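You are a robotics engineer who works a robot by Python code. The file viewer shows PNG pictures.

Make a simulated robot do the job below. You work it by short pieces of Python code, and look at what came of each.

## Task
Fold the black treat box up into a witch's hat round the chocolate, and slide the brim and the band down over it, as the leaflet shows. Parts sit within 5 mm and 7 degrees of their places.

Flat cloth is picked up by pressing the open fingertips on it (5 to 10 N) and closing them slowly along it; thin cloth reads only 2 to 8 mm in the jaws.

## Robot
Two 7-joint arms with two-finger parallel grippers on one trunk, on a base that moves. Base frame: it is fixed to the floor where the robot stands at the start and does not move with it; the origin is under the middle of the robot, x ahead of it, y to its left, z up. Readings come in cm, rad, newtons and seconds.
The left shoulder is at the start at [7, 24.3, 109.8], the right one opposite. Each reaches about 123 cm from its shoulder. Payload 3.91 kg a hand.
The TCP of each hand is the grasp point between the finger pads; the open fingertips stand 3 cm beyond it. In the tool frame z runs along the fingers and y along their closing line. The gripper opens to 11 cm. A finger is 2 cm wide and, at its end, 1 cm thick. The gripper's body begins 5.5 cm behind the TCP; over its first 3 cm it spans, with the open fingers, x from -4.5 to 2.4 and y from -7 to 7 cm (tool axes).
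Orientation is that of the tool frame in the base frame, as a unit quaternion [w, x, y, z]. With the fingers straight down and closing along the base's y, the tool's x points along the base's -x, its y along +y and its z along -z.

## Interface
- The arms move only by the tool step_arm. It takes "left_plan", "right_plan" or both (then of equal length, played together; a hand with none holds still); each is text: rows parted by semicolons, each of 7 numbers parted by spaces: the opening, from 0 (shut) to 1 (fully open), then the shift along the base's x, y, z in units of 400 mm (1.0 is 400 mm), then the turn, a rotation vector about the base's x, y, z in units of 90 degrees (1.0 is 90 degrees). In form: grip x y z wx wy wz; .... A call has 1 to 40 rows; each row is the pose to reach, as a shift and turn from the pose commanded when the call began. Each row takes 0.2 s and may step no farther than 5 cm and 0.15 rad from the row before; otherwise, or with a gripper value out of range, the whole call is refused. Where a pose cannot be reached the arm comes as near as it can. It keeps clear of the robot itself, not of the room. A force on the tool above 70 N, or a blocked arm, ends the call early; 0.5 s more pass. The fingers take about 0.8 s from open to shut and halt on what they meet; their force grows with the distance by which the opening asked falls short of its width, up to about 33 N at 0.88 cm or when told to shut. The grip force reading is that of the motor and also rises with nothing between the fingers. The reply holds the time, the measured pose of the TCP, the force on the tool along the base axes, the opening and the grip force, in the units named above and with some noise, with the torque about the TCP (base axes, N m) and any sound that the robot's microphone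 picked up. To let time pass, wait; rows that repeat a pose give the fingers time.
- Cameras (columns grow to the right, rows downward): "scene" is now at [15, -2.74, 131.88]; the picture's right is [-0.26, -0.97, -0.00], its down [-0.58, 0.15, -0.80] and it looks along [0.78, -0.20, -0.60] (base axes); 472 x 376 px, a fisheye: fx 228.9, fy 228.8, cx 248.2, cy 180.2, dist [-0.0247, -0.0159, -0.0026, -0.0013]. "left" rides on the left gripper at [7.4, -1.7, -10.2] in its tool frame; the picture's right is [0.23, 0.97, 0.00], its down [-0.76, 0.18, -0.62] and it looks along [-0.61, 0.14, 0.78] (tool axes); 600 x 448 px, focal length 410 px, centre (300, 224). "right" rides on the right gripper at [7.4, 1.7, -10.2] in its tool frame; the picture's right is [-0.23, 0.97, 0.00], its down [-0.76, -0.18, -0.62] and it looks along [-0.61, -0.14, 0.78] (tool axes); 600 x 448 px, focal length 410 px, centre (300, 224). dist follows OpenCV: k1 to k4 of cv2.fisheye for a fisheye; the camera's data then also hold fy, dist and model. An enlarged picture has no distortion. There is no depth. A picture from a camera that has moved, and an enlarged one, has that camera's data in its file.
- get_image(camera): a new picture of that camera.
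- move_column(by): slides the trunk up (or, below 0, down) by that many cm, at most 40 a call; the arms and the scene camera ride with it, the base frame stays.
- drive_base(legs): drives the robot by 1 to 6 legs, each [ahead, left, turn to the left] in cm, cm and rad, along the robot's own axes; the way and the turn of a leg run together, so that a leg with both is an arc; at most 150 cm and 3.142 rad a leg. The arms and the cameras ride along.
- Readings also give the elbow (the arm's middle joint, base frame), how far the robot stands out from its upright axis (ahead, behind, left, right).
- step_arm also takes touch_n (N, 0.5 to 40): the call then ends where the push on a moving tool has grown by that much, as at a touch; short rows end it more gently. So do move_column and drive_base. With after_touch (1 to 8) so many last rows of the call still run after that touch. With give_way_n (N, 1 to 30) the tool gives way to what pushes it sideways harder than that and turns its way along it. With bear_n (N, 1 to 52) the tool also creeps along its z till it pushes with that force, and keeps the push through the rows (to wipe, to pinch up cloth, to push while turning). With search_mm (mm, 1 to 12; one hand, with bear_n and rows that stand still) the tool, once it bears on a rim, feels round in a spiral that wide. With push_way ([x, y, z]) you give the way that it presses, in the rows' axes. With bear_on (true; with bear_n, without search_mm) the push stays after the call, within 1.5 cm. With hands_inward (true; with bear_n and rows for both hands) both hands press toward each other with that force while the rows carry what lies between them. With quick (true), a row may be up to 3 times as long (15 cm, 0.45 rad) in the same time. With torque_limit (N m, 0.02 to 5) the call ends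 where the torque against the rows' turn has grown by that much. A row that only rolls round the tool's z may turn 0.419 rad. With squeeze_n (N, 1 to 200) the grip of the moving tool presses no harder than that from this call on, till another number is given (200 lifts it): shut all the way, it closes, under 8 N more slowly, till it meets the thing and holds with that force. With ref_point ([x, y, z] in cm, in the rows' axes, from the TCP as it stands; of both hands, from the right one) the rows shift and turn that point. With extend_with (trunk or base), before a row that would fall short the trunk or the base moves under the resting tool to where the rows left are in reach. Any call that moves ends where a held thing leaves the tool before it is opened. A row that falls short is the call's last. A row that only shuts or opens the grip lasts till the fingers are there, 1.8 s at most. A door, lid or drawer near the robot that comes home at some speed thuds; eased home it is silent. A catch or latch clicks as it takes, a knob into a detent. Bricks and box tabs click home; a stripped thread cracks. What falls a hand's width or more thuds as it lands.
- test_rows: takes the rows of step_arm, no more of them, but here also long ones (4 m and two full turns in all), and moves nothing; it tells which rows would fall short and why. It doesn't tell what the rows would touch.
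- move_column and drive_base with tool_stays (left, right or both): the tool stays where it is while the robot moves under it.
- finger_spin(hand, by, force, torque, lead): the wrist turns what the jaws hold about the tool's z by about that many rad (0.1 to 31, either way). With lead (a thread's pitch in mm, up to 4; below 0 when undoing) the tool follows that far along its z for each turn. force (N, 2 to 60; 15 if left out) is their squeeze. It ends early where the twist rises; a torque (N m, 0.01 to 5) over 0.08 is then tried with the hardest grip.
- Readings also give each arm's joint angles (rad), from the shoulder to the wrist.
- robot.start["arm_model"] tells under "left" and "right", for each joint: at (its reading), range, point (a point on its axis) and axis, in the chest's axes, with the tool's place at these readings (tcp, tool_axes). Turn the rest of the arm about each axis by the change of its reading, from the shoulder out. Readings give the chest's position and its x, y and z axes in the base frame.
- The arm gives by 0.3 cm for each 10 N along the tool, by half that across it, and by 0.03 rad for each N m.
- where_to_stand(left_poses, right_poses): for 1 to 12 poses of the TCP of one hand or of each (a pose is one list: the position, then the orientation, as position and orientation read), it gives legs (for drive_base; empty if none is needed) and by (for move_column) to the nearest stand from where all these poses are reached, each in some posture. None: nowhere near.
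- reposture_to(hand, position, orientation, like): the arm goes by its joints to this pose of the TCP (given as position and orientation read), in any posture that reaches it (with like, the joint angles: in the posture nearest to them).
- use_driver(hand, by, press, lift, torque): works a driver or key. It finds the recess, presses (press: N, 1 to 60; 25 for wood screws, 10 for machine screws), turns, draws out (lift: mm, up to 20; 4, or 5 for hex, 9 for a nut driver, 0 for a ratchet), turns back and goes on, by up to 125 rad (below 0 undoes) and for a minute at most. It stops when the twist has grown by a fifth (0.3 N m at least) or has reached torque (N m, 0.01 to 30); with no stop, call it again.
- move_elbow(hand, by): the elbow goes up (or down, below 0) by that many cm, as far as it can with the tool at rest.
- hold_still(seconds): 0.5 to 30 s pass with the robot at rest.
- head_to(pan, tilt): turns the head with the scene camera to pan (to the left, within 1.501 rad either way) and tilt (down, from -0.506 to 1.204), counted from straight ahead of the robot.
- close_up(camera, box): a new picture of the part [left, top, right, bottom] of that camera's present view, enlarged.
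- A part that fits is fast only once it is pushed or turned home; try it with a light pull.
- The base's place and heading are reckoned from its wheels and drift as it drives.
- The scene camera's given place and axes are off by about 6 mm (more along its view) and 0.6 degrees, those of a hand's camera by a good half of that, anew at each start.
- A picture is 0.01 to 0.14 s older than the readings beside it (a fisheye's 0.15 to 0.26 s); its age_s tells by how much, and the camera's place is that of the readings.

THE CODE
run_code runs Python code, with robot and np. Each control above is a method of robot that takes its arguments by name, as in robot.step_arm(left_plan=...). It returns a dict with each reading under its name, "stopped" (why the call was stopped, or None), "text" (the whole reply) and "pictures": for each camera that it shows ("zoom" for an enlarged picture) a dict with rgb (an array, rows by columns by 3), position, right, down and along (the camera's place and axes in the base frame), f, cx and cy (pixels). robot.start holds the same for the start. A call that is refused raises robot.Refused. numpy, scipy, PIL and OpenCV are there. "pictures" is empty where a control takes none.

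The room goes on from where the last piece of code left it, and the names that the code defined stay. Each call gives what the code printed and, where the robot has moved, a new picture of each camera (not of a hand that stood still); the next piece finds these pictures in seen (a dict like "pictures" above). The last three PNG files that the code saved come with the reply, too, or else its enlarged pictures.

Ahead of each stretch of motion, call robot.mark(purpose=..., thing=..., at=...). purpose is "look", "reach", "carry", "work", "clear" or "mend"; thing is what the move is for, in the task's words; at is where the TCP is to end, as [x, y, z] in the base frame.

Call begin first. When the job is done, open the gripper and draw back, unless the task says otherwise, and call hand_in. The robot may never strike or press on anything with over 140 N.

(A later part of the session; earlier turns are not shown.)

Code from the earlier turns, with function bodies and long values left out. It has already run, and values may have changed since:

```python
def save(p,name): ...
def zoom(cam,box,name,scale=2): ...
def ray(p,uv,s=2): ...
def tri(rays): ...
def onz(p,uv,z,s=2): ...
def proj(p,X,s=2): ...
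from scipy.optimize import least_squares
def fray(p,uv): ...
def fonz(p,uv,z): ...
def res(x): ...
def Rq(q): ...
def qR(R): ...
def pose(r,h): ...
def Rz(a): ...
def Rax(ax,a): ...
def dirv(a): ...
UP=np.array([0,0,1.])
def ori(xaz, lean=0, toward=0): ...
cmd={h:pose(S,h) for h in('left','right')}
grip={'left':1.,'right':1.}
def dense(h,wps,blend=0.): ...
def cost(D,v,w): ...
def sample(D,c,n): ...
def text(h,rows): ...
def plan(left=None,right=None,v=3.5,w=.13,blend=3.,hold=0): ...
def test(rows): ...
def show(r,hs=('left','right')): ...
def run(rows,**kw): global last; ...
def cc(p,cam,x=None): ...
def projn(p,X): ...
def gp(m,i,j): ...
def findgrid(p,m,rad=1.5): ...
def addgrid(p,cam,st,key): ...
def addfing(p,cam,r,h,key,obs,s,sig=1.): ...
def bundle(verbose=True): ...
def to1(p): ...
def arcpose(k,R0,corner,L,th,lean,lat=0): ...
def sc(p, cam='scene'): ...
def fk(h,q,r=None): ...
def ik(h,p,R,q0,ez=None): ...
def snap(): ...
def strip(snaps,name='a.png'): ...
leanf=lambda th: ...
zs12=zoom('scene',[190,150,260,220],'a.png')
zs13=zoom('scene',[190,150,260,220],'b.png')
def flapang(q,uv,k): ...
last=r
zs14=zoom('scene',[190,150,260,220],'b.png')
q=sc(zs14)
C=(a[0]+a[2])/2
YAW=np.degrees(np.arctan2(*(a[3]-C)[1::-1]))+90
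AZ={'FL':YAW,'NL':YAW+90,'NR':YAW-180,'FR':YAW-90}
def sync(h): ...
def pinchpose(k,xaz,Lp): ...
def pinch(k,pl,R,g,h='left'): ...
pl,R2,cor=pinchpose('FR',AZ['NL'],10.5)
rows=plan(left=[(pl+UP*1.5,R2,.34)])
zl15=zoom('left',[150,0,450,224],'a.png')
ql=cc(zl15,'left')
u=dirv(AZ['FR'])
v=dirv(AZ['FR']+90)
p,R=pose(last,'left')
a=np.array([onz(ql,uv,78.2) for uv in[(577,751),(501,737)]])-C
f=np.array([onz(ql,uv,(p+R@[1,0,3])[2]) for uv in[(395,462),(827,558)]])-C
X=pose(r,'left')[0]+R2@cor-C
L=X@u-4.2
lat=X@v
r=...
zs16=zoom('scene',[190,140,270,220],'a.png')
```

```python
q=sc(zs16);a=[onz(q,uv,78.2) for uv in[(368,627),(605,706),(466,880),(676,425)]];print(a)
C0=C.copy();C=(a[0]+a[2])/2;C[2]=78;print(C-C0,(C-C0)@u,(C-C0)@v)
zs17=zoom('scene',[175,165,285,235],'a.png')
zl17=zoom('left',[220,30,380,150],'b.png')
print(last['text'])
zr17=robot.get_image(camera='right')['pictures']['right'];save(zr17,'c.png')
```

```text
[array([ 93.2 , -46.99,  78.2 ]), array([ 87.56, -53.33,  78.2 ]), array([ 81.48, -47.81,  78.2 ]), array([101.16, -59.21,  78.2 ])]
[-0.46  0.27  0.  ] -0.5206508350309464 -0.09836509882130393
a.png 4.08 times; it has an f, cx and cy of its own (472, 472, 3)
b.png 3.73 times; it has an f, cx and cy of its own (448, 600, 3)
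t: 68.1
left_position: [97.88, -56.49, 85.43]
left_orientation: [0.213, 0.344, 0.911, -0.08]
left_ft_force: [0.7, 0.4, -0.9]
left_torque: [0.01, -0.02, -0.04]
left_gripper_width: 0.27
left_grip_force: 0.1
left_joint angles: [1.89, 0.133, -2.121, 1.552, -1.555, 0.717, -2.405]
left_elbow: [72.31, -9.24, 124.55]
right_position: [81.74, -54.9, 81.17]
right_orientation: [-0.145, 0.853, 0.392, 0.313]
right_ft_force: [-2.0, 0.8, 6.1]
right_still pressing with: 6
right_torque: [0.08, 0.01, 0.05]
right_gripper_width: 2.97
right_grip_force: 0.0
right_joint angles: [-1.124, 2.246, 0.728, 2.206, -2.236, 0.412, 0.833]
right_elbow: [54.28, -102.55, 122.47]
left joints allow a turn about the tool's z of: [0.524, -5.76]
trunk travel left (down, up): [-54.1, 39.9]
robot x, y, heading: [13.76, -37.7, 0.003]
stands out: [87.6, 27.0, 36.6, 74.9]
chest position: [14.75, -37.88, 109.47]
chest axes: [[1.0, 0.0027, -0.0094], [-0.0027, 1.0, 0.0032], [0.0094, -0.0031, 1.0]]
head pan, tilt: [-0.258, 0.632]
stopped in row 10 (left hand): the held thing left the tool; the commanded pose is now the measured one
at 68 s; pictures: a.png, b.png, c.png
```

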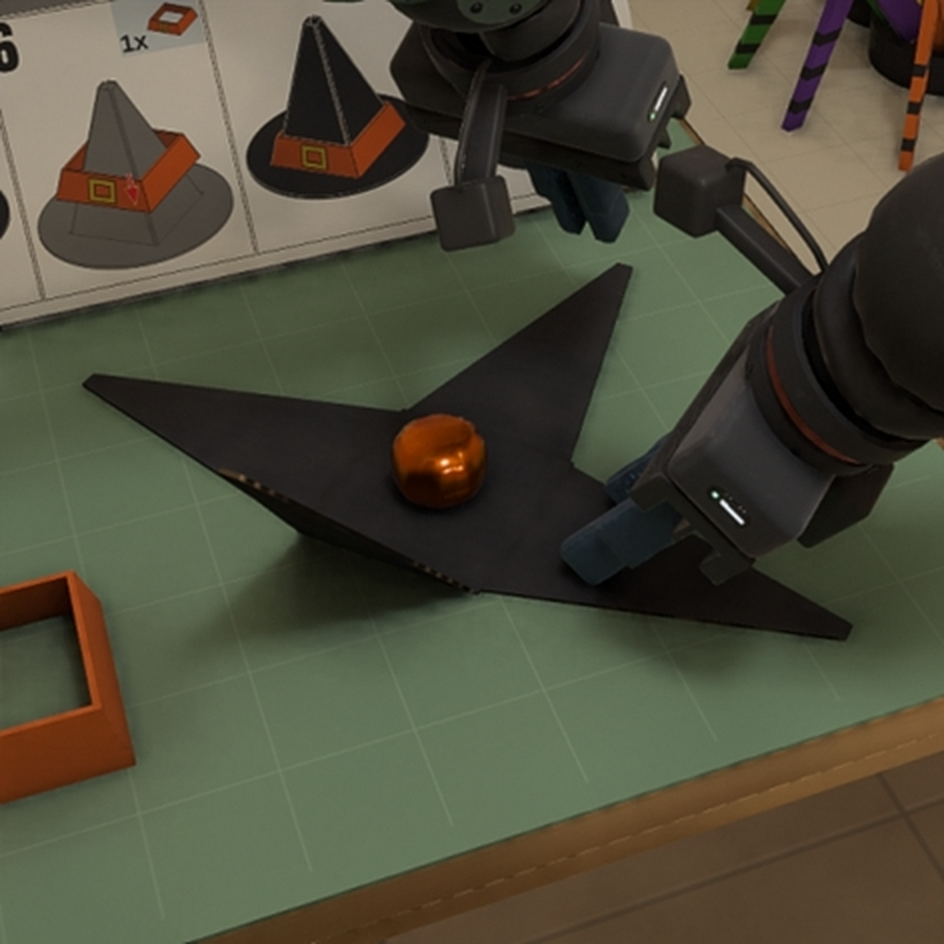

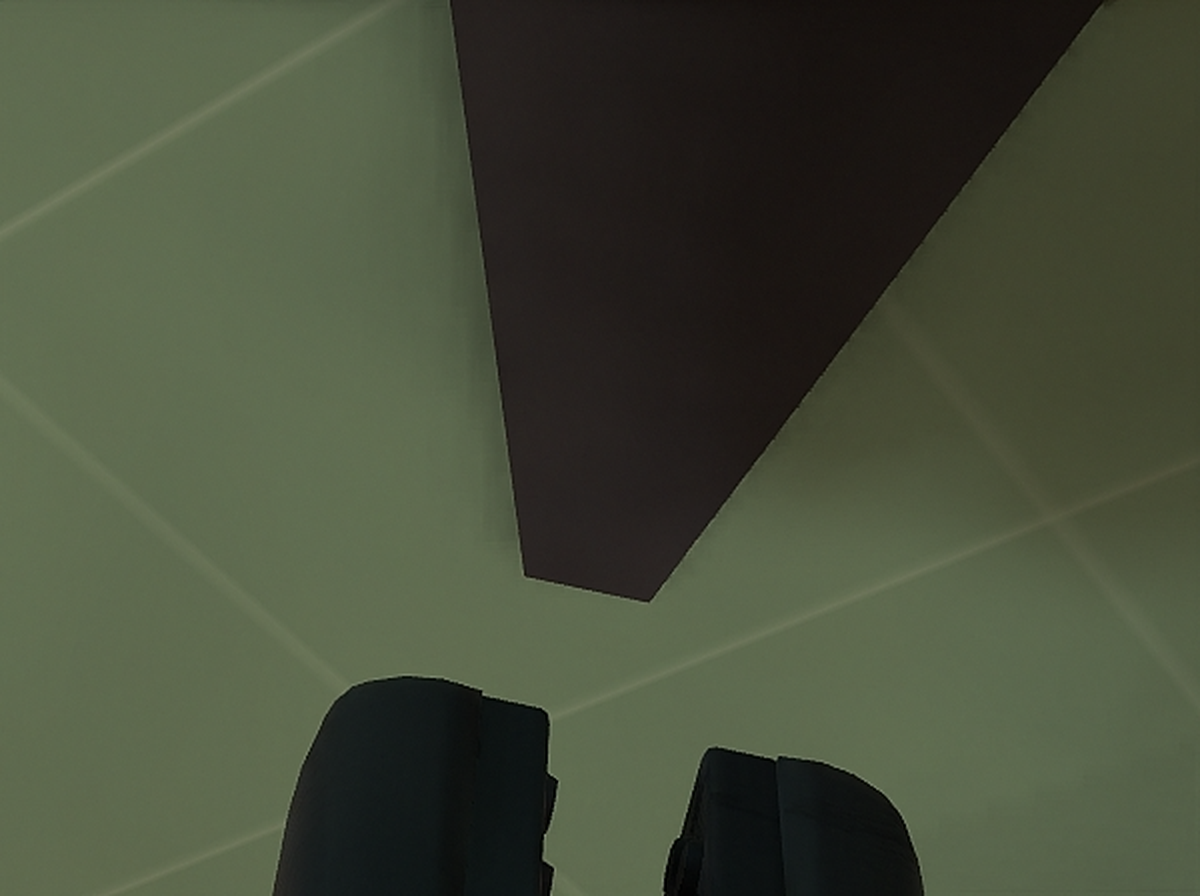

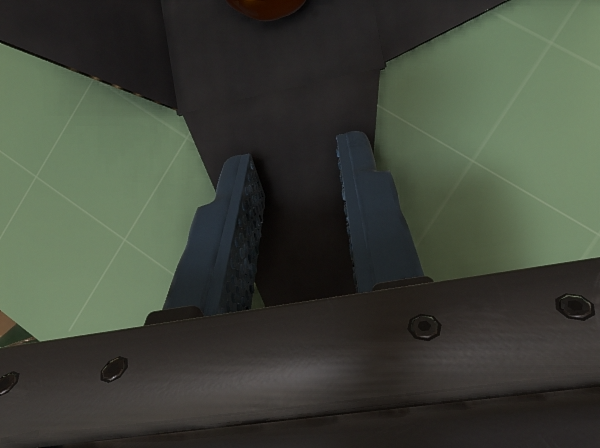

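```python
q=sc(zs17);tFL,tNR=onz(q,(89,379),78.15),onz(q,(849,631),78.15)
C=(tFL+tNR)/2;C[2]=78;YAW=np.degrees(np.arctan2(*(tFL-tNR)[1::-1]))
AZ={'FL':YAW,'NL':YAW+90,'NR':YAW-180,'FR':YAW-90};print(C,YAW)
print(flapang(q,(625,265),'FR'),tri([ray(q,(625,265)),ray(cc(zl17,'left'),(588,589))]),C+dirv(AZ['FR'])*18.2)
u=dirv(AZ['FR']);v=dirv(AZ['FR']+90)
pl,R2,cor=pinchpose('FR',AZ['NL'],10.5);grip['left']=0.03
robot.mark(purpose='mend',thing='second flap of the treat box',at=list(pl))
run(plan(left=[(pl+UP*1.2,R2,.34)],v=2))
r=pinch('FR',pl,R2,.34)
cor[2]=2.9;X=pose(r,'left')[0]+R2@cor-C;L=X@u-4.2;lat=X@v;print(L,lat,X[2])
za=zoom('left',[200,80,400,230],'a.png')
if abs(r['left_gripper_width']-2.5)<.35:
    robot.mark(purpose='work',thing='second flap of the treat box',at=list(arcpose('FR',R2,cor,L,122,38,lat)[0]))
    r=run({'left':[(*arcpose('FR',R2,cor,L+.06*min(1,th/15),th,th*.8,lat),0.) for th in(0,1,2.2,3.6,5,6.5,8,9,9,9)]});print(r.get('left_mean force'))
zb=zoom('left',[200,80,400,230],'b.png')
zs16=zoom('scene',[190,140,270,220],'c.png')
```

```text
[ 87.39 -47.42  78.  ] 49.48048461215382
(-0.2, 0.05) (array([100.92, -59.11,  78.33]), [0.01, 0.01]) [101.22 -59.25  78.  ]
t 69.8 stopped: None []
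left [ 99.08 -57.5   82.25] err [-0.14  0.04  0.01] rot [-0.1   0.22  0.02] F [-0.2, 0.8, 0.4] T [0.02, 0.01, -0.03] w 3.78 gf 0.1 
   q [1.784, 0.009, -2.061, 1.255, -1.211, 1.143, -2.726] elbow [73.85, -15.97, 119.19]
t 70.6 stopped: None []
left [ 99.35 -57.52  80.96] err [ 0.13  0.02 -0.08] rot [-0.25  0.15  0.13] F [0.7, 0.6, 0.7] T [0.05, -0.01, -0.03] w 3.76 gf 0.2 
   q [1.77, 0.003, -2.066, 1.243, -1.222, 1.134, -2.728] elbow [74.11, -16.24, 118.59]
t 71.6 stopped: None []
left [ 99.36 -57.52  80.95] err [ 0.14  0.02 -0.09] rot [0.12 0.14 0.02] F [-2.3, 0.0, 8.0] T [0.13, -0.02, 0.02] w 3.75 gf 0.1 
   q [1.768, 0.002, -2.066, 1.239, -1.222, 1.138, -2.728] elbow [73.97, -16.23, 118.61]
[-1.18, -0.23, 6.35]
t 73.2 stopped: None []
left [ 99.39 -57.54  80.95] err [ 0.03 -0.02  0.  ] rot [-0.07 -0.04  0.02] F [2.9, -2.1, 7.6] T [-0.02, 0.04, 0.02] w 2.38 gf 12.1 
   q [1.77, 0.002, -2.066, 1.241, -1.223, 1.136, -2.726] elbow [73.97, -16.23, 118.61]
10.62717925492202 0.10743595202694285 0.009140770047281421
a.png 2.99 times; it has an f, cx and cy of its own (448, 600, 3)
t 75.3 stopped: None []
left [ 99.07 -57.37  82.63] err [ 0.03 -0.13 -0.12] rot [-0.03 -0.2  -0.13] F [6.2, -1.1, 0.7] T [-0.04, -0.16, 0.01] w 2.29 gf 12.7 
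   q [1.806, 0.051, -2.066, 1.346, -1.304, 1.014, -2.648] elbow [73.99, -13.84, 120.72]
[6.05, -1.67, 0.98]
b.png 2.99 times; it has an f, cx and cy of its own (448, 600, 3)
c.png 5.70 times; it has an f, cx and cy of its own (472, 472, 3)
at 75 s; pictures: scene, left, a.png, b.png, c.png
```

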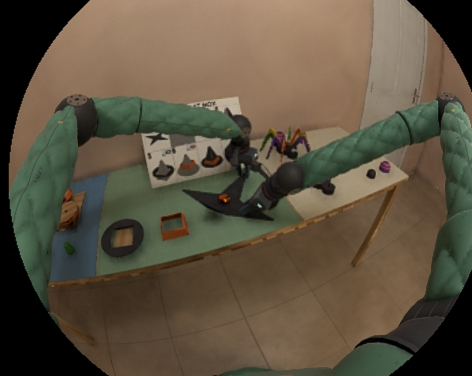

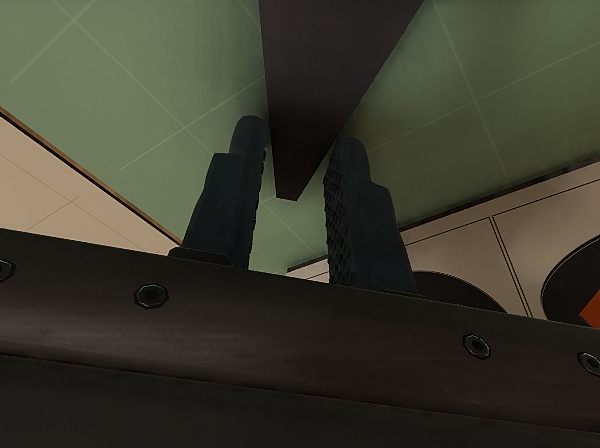

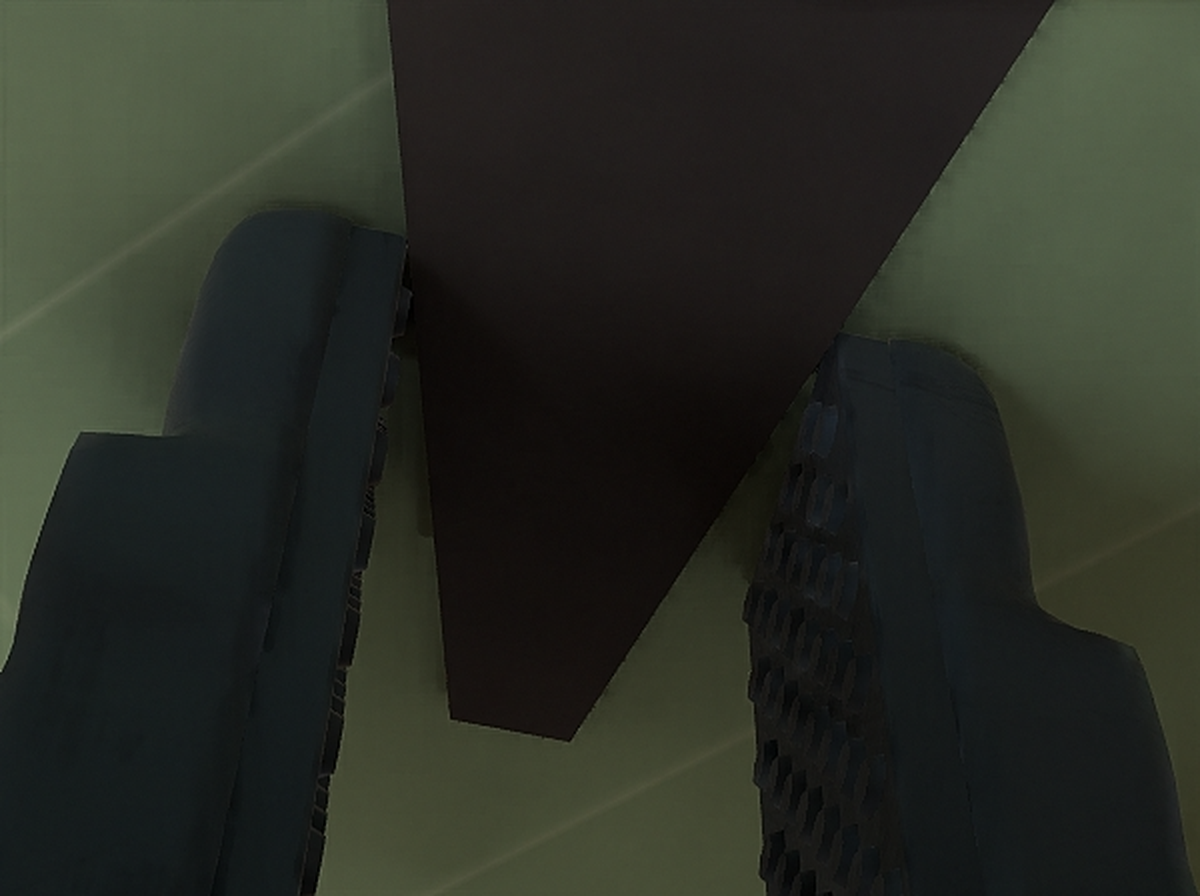

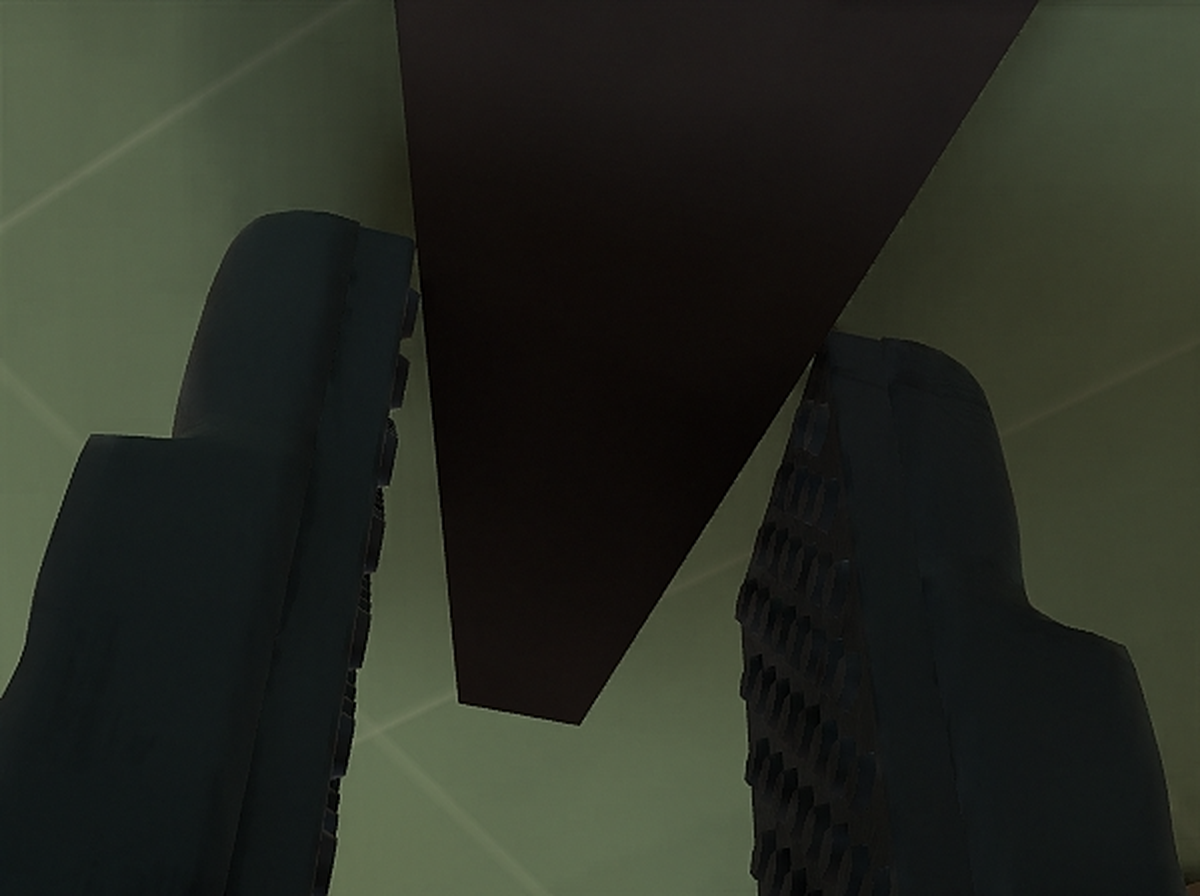

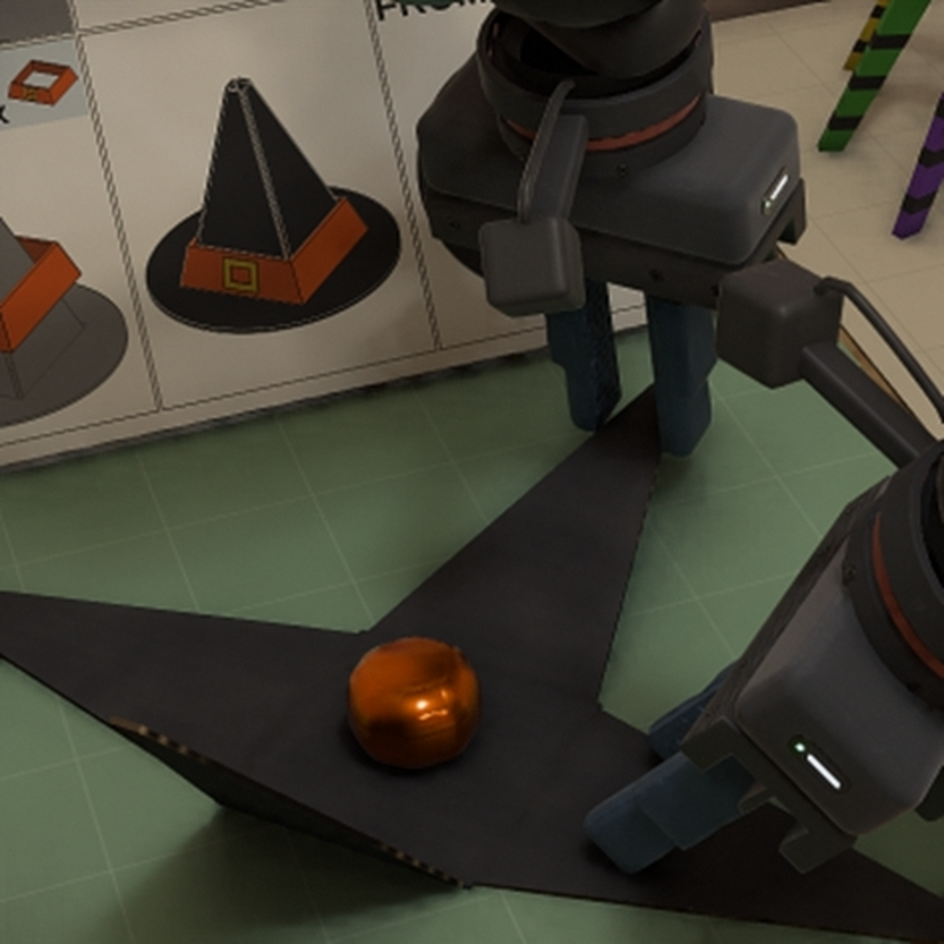

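```python
r=run({'right':[(cmd['right'][0],cmd['right'][1],.27)]*3},bear_n=15,bear_on=True,push_way=[0,0,-1]);show(r,['left'])
leanf=lambda th:np.interp(th,[9,25,50,122],[7.2,17,25,35])
lat2=lambda th:np.interp(th,[9,90],[lat+.03,0.0])
test(plan(left=[arcpose('FR',R2,cor,L+.1,th,leanf(th),lat2(th)) for th in range(12,123,5)],blend=0))
r=run(plan(left=[arcpose('FR',R2,cor,L+np.interp(th,[9,50],[.04,.12]),th,leanf(th),lat2(th)) for th in range(12,61,4)],v=.55,blend=0,hold=1));print(r.get('right_mean force'),r.get('left_mean force'))
zb=zoom('left',[200,80,400,230],'b.png')
zs16=zoom('scene',[190,140,270,220],'c.png')
```

```text
t 76.1 stopped: None []
right [ 81.58 -54.87  80.91] err [-0.13  0.07 -0.1 ] rot [0.32 0.06 0.53] F [-4.3, -0.8, 14.8] T [0.15, -0.01, 0.02] w 2.97 gf 0.2 
   q [-1.127, 2.244, 0.731, 2.208, -2.241, 0.414, 0.833] elbow [54.06, -102.69, 122.45]
t 76.1 stopped: None []
left [ 99.07 -57.36  82.68] err [ 0.03 -0.12 -0.07] rot [ 0.02 -0.1  -0.24] F [4.5, -1.5, 0.8] T [-0.03, -0.13, 0.01] w 2.29 gf 12.5 
   q [1.806, 0.051, -2.065, 1.344, -1.304, 1.014, -2.649] elbow [73.99, -13.84, 120.72]
9 rows: every row is in reach
t 78.7 stopped: stopped in row 10 (left hand): the held thing left the tool; the commanded pose is now the measured one []
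left [ 97.43 -55.92  86.81] err [ 3.09 -2.62 -3.6 ] rot [4.55 5.48 0.12] F [-0.2, -1.7, -0.5] T [0.04, 0.0, 0.0] w 0.02 gf 8.6 
   q [1.894, 0.134, -2.091, 1.534, -1.464, 0.812, -2.466] elbow [72.5, -9.33, 125.3]
None None
b.png 2.99 times; it has an f, cx and cy of its own (448, 600, 3)
c.png 5.70 times; it has an f, cx and cy of its own (472, 472, 3)
at 79 s; pictures: scene, left, b.png, c.png
```

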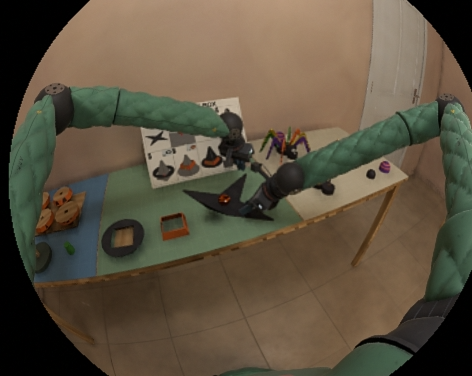

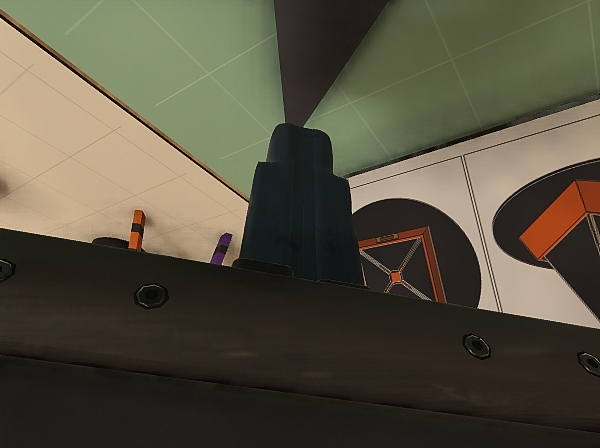

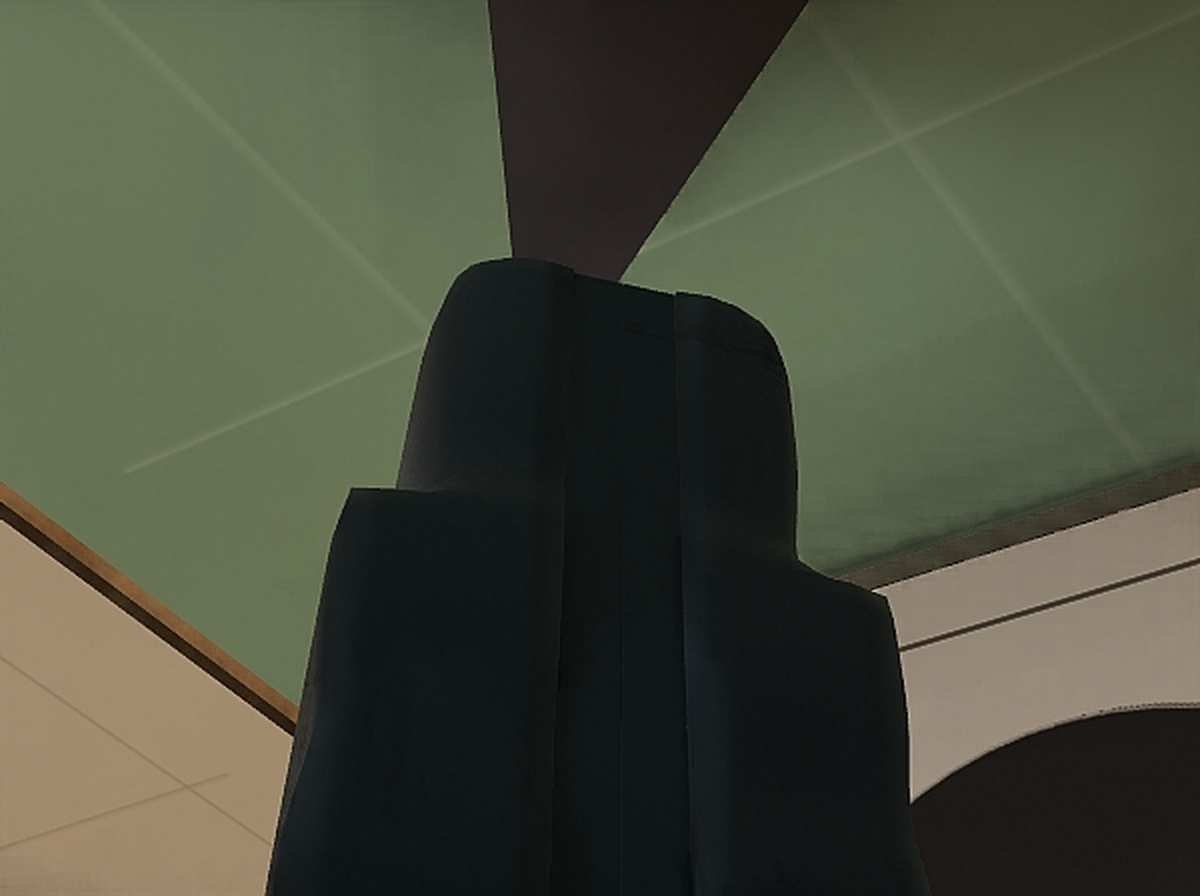

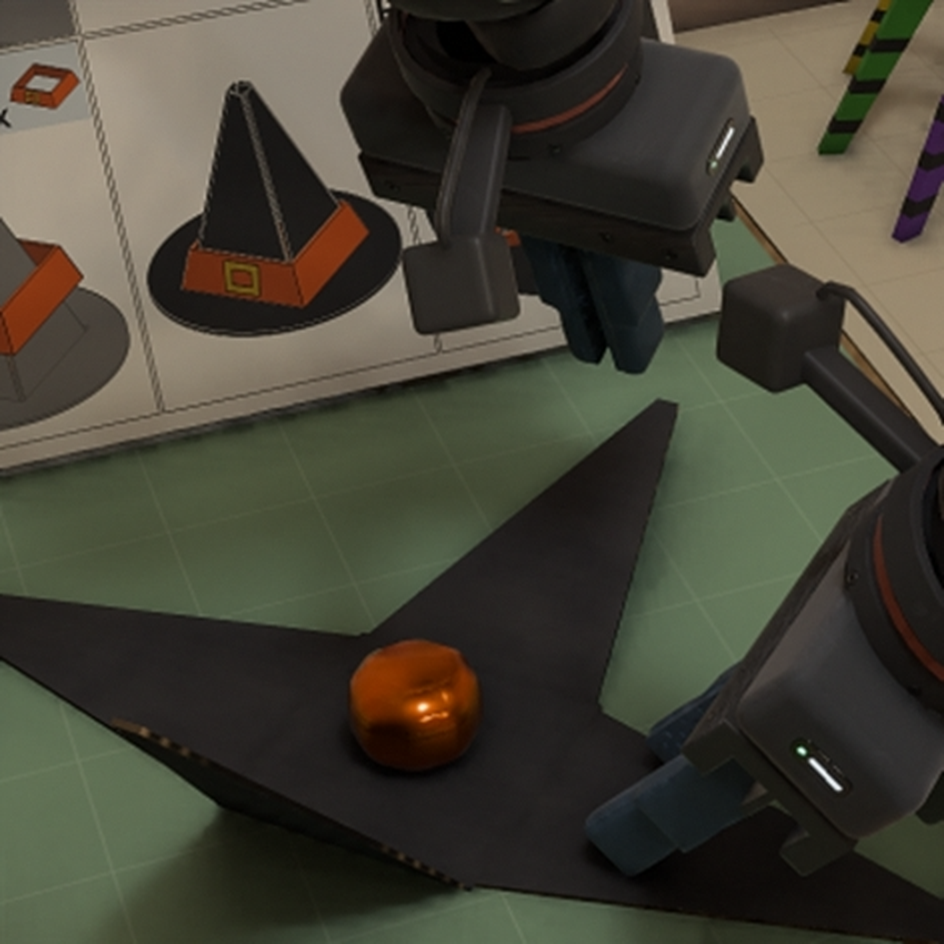

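```python
q=sc(zs16);a=[onz(q,uv,78.2) for uv in[(366,634),(603,711),(467,887)]];print(a)
C=(a[0]+a[2])/2;C[2]=78
YAW=np.degrees(np.arctan2(*(a[0]-a[2])[1::-1]))+45;print(C,YAW)
AZ={'FL':YAW,'NL':YAW+90,'NR':YAW-180,'FR':YAW-90}
u=dirv(AZ['FR']);v=dirv(AZ['FR']+90)
print(flapang(q,(667,402),'FR'))
qb_=cc(zb,'left');o,d=ray(q,(667,402))
for z in(79,79.5,80): 
    X=o+d*(z-o[2])/d[2];print(z,(X-C)@u,(X-C)@v,proj(qb_,X))
pl,R2,cor=pinchpose('FR',AZ['NL'],10.3);grip['left']=0.0
R2=ori(AZ['NL']);pl=C+u*(4.2+10.3)-R2@cor+UP*.3
robot.mark(purpose='mend',thing='second flap of the treat box',at=list(pl))
run(plan(left=[(pl+UP*2.5,R2,.34),(pl,R2,.34)],v=2,blend=1.5))
r=run({'left':[(pl,R2,0.)]*2},squeeze_n=10)
za=zoom('left',[200,80,400,230],'a.png')
zs18=zoom('scene',[215,150,270,205],'c.png')
```

```text
[array([ 92.98, -46.89,  78.2 ]), array([ 87.44, -53.26,  78.2 ]), array([ 81.27, -47.81,  78.2 ])]
[ 87.13 -47.35  78.  ] 49.4495508332842
(5.5, 0.28)
79 18.613960481027924 0.5447819441099322 [609.22 281.61]
79.5 17.9764352054296 0.23135678196468334 [583.59 266.22]
80 17.33890992983126 -0.08206838018057257 [555.74 249.5 ]
t 80.2 stopped: None []
left [ 98.86 -57.55  81.23] err [-0.05 -0.12 -0.07] rot [-0.22  0.08  0.06] F [0.5, 0.3, -0.5] T [-0.02, -0.02, 0.0] w 3.72 gf 0.0 
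   q [1.766, -0.003, -2.059, 1.23, -1.204, 1.182, -2.733] elbow [74.01, -16.63, 118.18]
t 81.7 stopped: None []
left [ 98.95 -57.52  81.23] err [ 0.04 -0.09 -0.07] rot [ 0.21 -0.08 -0.05] F [4.0, 1.8, -1.2] T [0.06, -0.07, -0.08] w 2.63 gf 8.0 
   q [1.766, -0.005, -2.061, 1.229, -1.21, 1.183, -2.737] elbow [74.07, -16.75, 118.53]
a.png 2.99 times; it has an f, cx and cy of its own (448, 600, 3)
c.png 7.69 times; it has an f, cx and cy of its own (472, 472, 3)
at 82 s; pictures: scene, left, a.png, c.png
```

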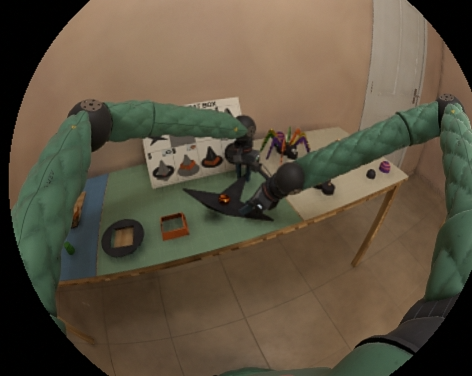

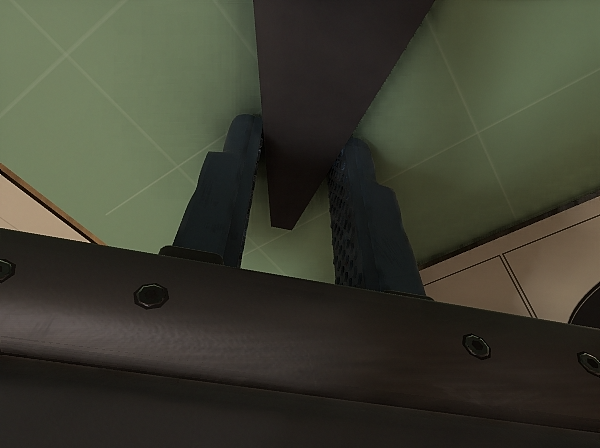

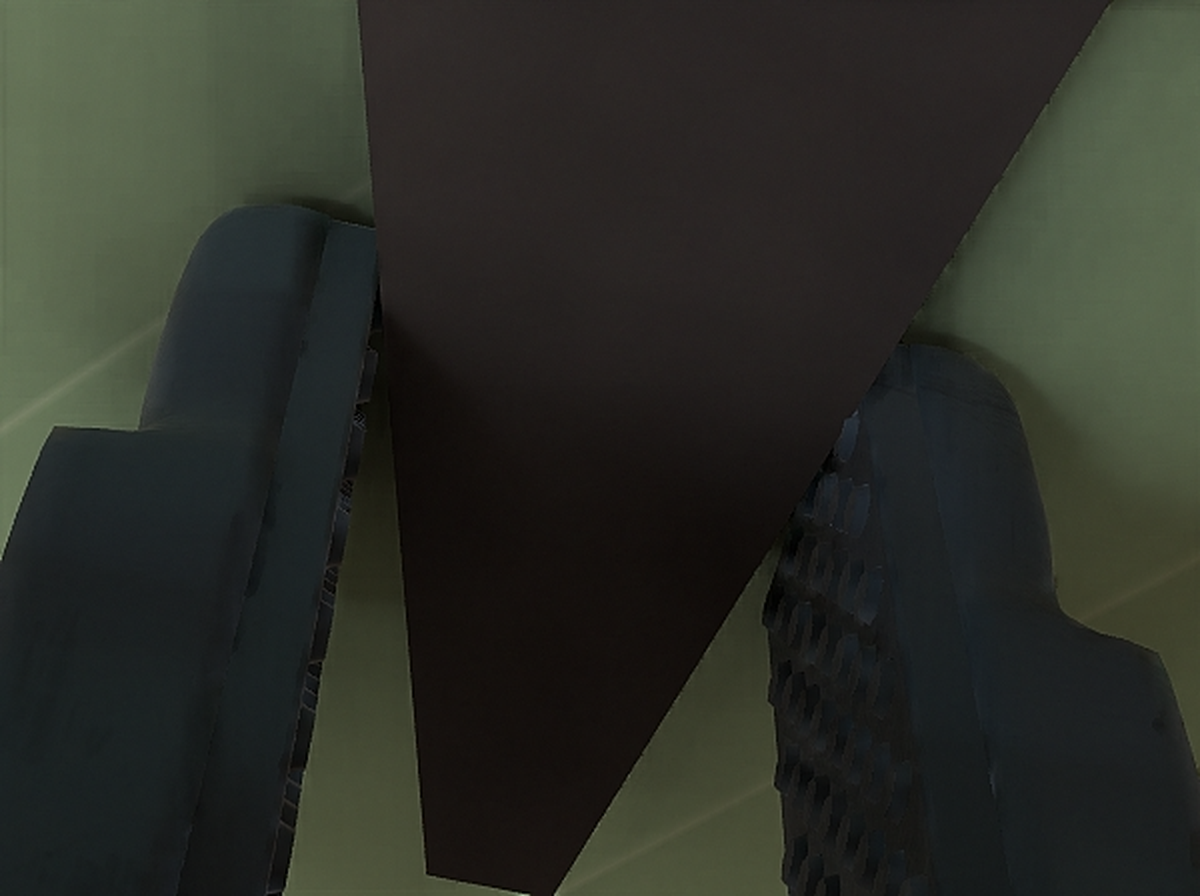

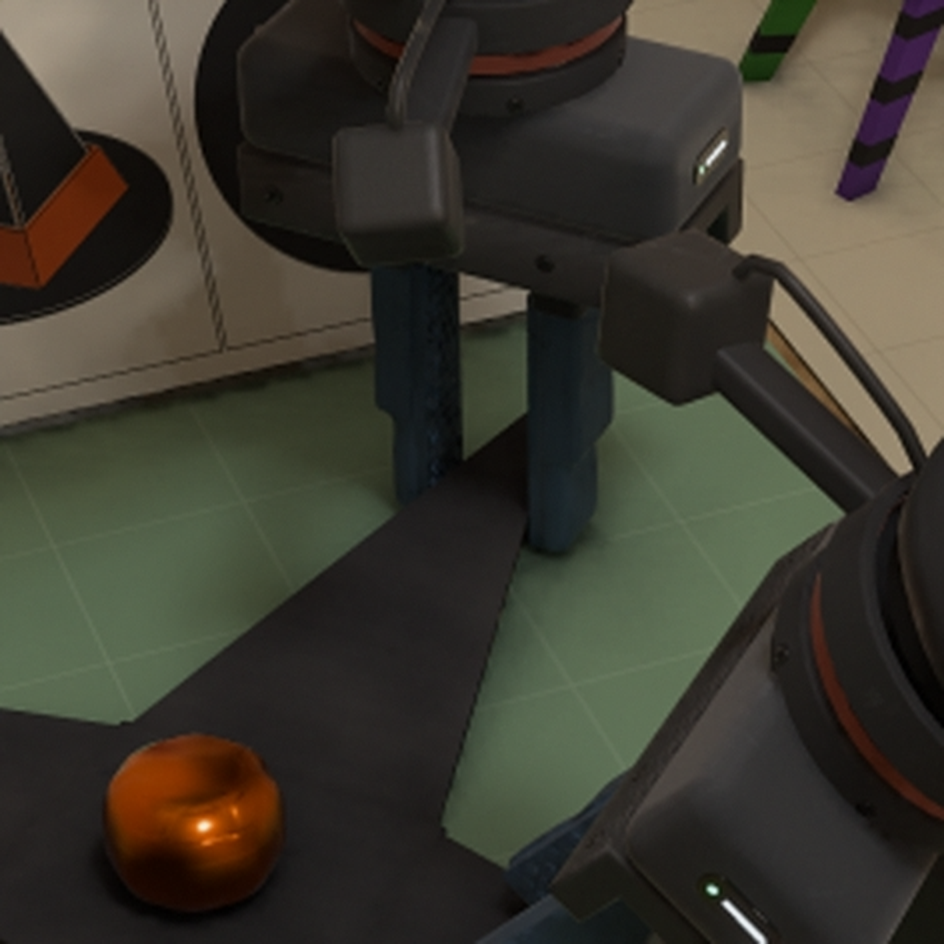

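```python
sync('left');cor=np.array([1,0,2.2]);X=cmd['left'][0]+R2@cor-C;L=np.hypot(X@u-4.2,X[2]);lat=X@v;print(L,lat)
leanf=lambda th:np.interp(th,[6,60,120],[0,18,38])
lat2=lambda th:np.interp(th,[6,90],[lat+.1,0.03])
rows=plan(left=[arcpose('FR',R2,cor,L+np.interp(th,[6,60],[.0,.15]),th,leanf(th),lat2(th)) for th in range(8,121,4)],v=1.1,blend=0,hold=1)
t=test(rows)
robot.mark(purpose='work',thing='second flap of the treat box',at=list(rows['left'][-1][0]))
r=run(rows)
za=zoom('left',[150,40,450,264],'a.png')
zs19=zoom('scene',[185,145,265,225],'c.png')
```

```text
10.444773431755454 -0.04296685489222781
24 rows: every row is in reach
t 86.7 stopped: stopped in row 23 (left hand): the held thing left the tool; the commanded pose is now the measured one []
left [ 85.76 -46.34  89.8 ] err [-0.17 -0.06  0.12] rot [ 0.05  0.15 -0.06] F [0.4, -0.5, 0.4] T [-0.03, 0.01, -0.03] w 0.0 gf 13.0 
   q [2.007, 0.391, -2.149, 2.035, -2.1, 0.677, -1.88] elbow [67.83, 4.45, 129.24]
a.png 2.00 times; it has an f, cx and cy of its own (448, 600, 3)
c.png 5.67 times; it has an f, cx and cy of its own (472, 472, 3)
at 87 s; pictures: scene, left, a.png, c.png
```

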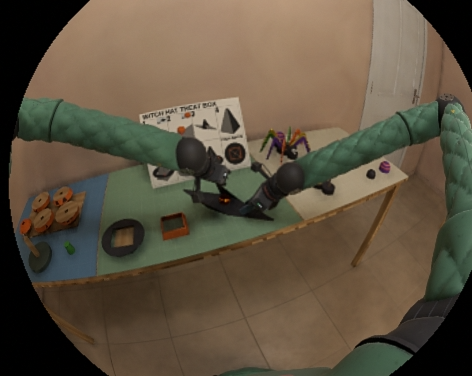

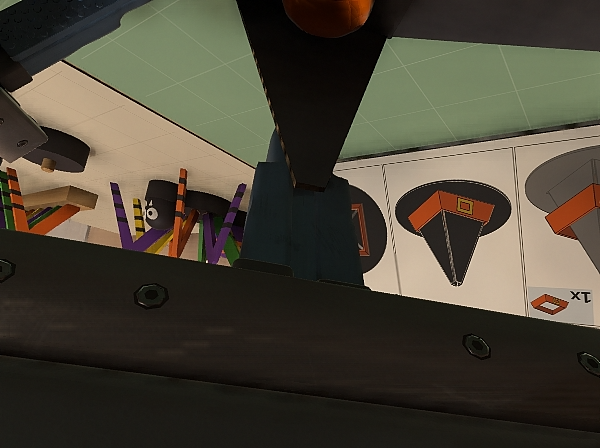

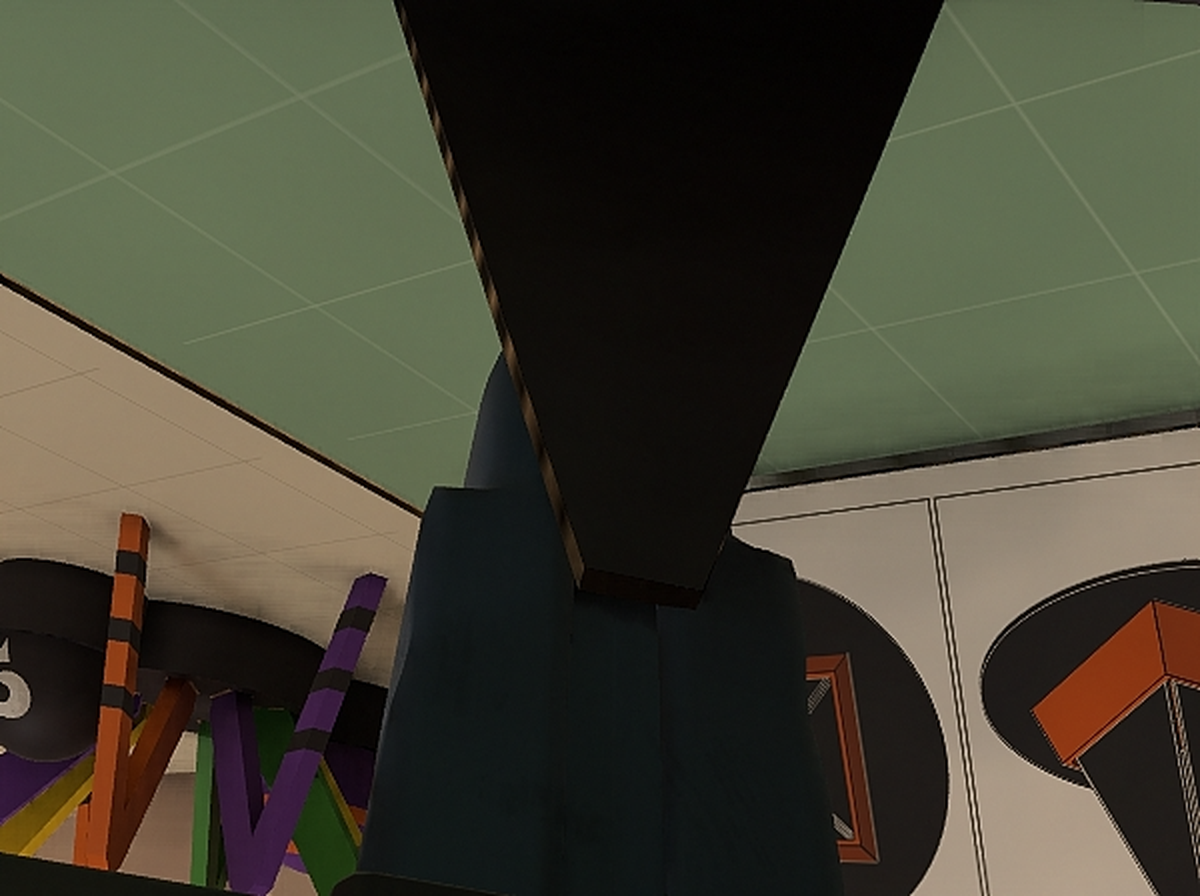

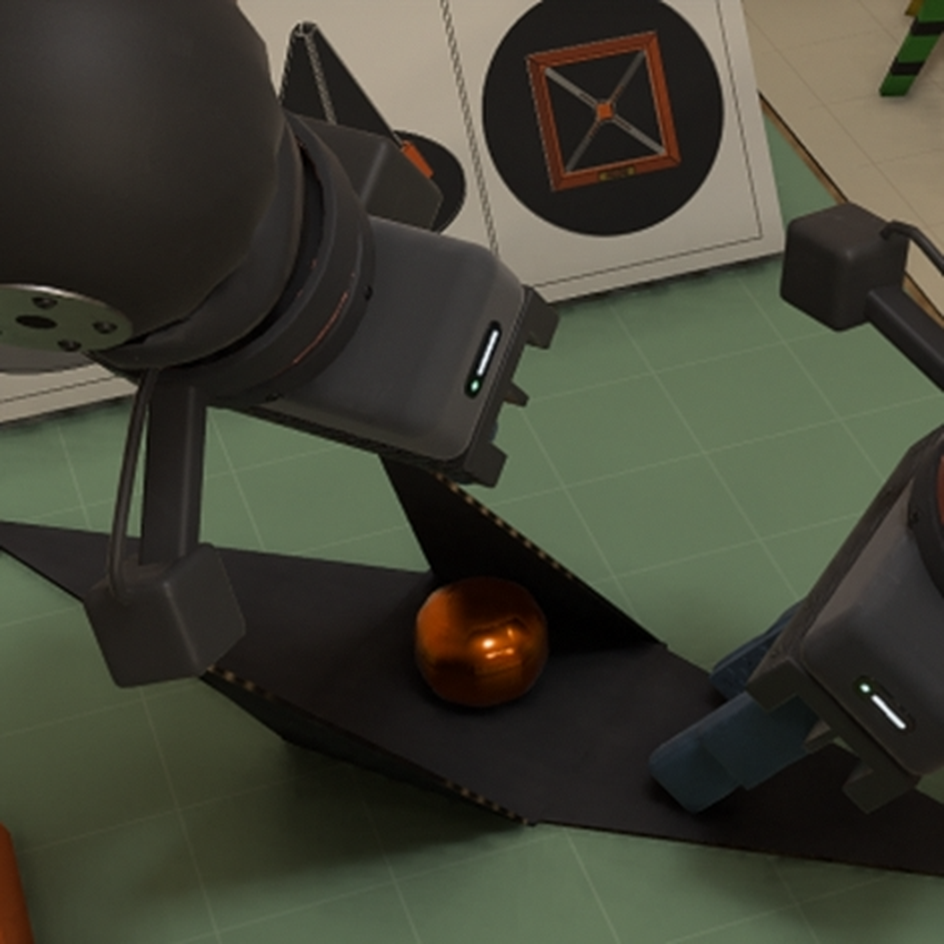

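```python
print(flapang(cc(za,'left'),(640,588),'FR'))
r=robot.hold_still(seconds=8);print(r['left_mean force'],r['right_mean force']);last=r
robot.mark(purpose='clear',thing='second flap of the treat box',at=list(cmd['left'][0]))
r=run({'left':[(*cmd['left'],.36)]*2})
za=zoom('left',[150,40,450,264],'a.png')
zs19=zoom('scene',[185,135,275,225],'c.png')
```

```text
(123.1, 0.12)
[-0.01, -0.06, 0.02] [-2.86, -0.64, 14.33]
t 95.8 stopped: None []
left [ 85.91 -46.26  89.77] err [ 0.15  0.08 -0.03] rot [ 0.22 -0.04  0.11] F [0.0, -0.4, 0.4] T [-0.04, -0.03, -0.01] w 4.01 gf 0.0 
   q [2.011, 0.391, -2.149, 2.033, -2.094, 0.677, -1.885] elbow [67.95, 4.53, 129.64]
a.png 2.00 times; it has an f, cx and cy of its own (448, 600, 3)
c.png 5.03 times; it has an f, cx and cy of its own (472, 472, 3)
at 96 s; pictures: scene, left, a.png, c.png
```

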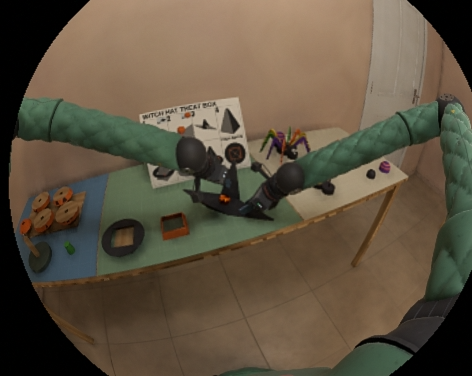

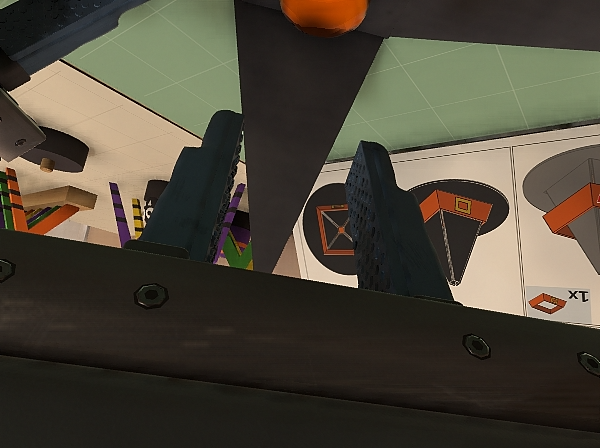

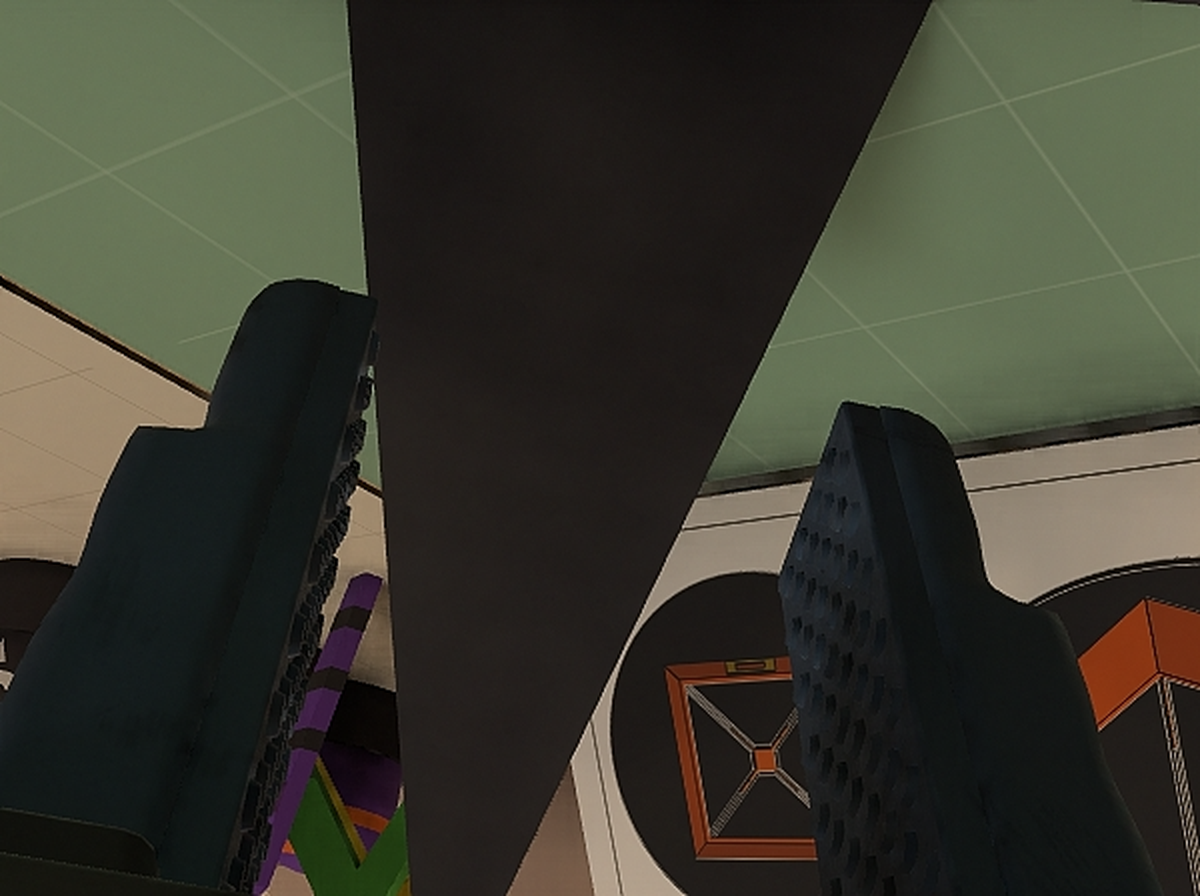

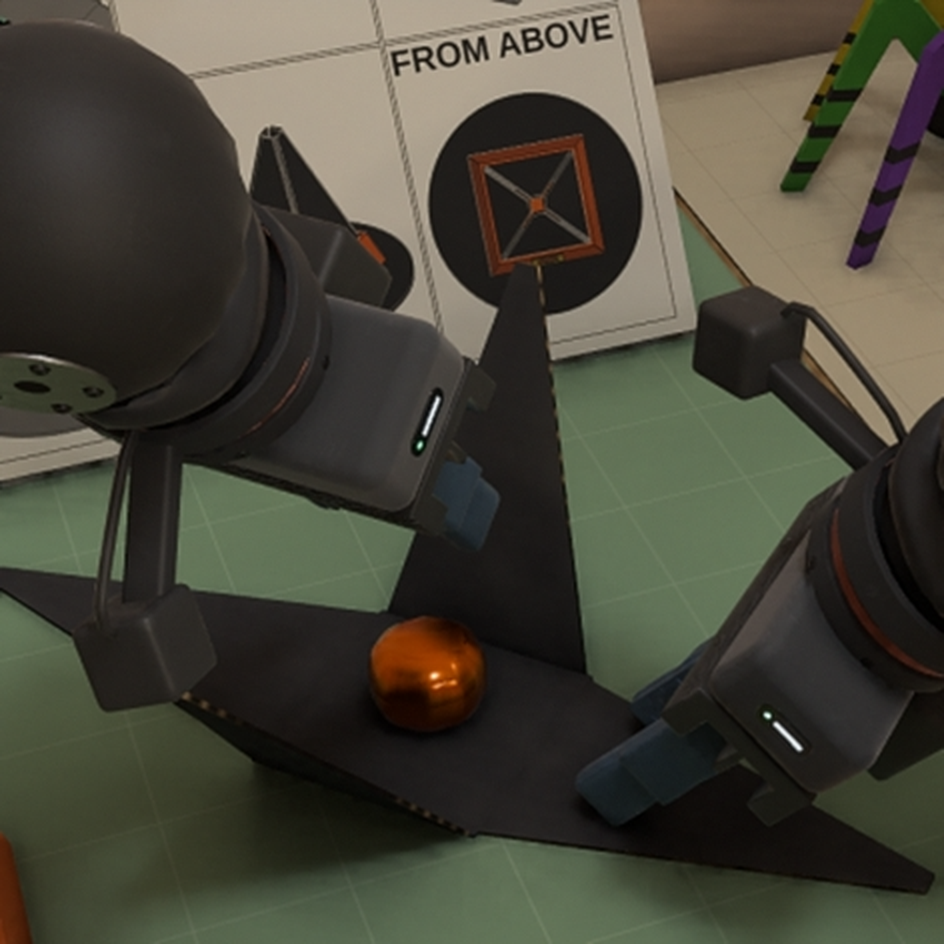

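```python
q=sc(zs19);a=[onz(q,uv,78.2) for uv in[(592,678),(474,833),(932,881)]];print(a)
tNR=a[2];mid=(a[0]+a[1])/2;YAW=np.degrees(np.arctan2(*(mid-tNR)[1::-1]));C=mid+dirv(YAW)*4.2;C[2]=78
AZ={'FL':YAW,'NL':YAW+90,'NR':YAW-180,'FR':YAW-90};print(C,YAW,np.linalg.norm(mid-tNR))
print(flapang(q,(527,265),'FR'),onz(q,(428,674),79.75)-C)
z=zoom('left',[320,190,420,290],'a.png')
z=zoom('left',[410,215,500,295],'b.png')
z=zoom('right',[140,0,420,150],'c.png')
```

```text
[array([ 87.63, -53.33,  78.2 ]), array([ 81.43, -47.93,  78.2 ]), array([ 75.56, -61.31,  78.2 ])]
[ 87.23 -47.41  78.  ] 49.976468424217956 13.950350450695769
(72.0, 0.12) [ 0.38 -0.27  1.75]
a.png 4.48 times; it has an f, cx and cy of its own (448, 600, 3)
b.png 5.60 times; it has an f, cx and cy of its own (448, 600, 3)
c.png 2.14 times; it has an f, cx and cy of its own (448, 600, 3)
at 96 s; pictures: a.png, b.png, c.png
```

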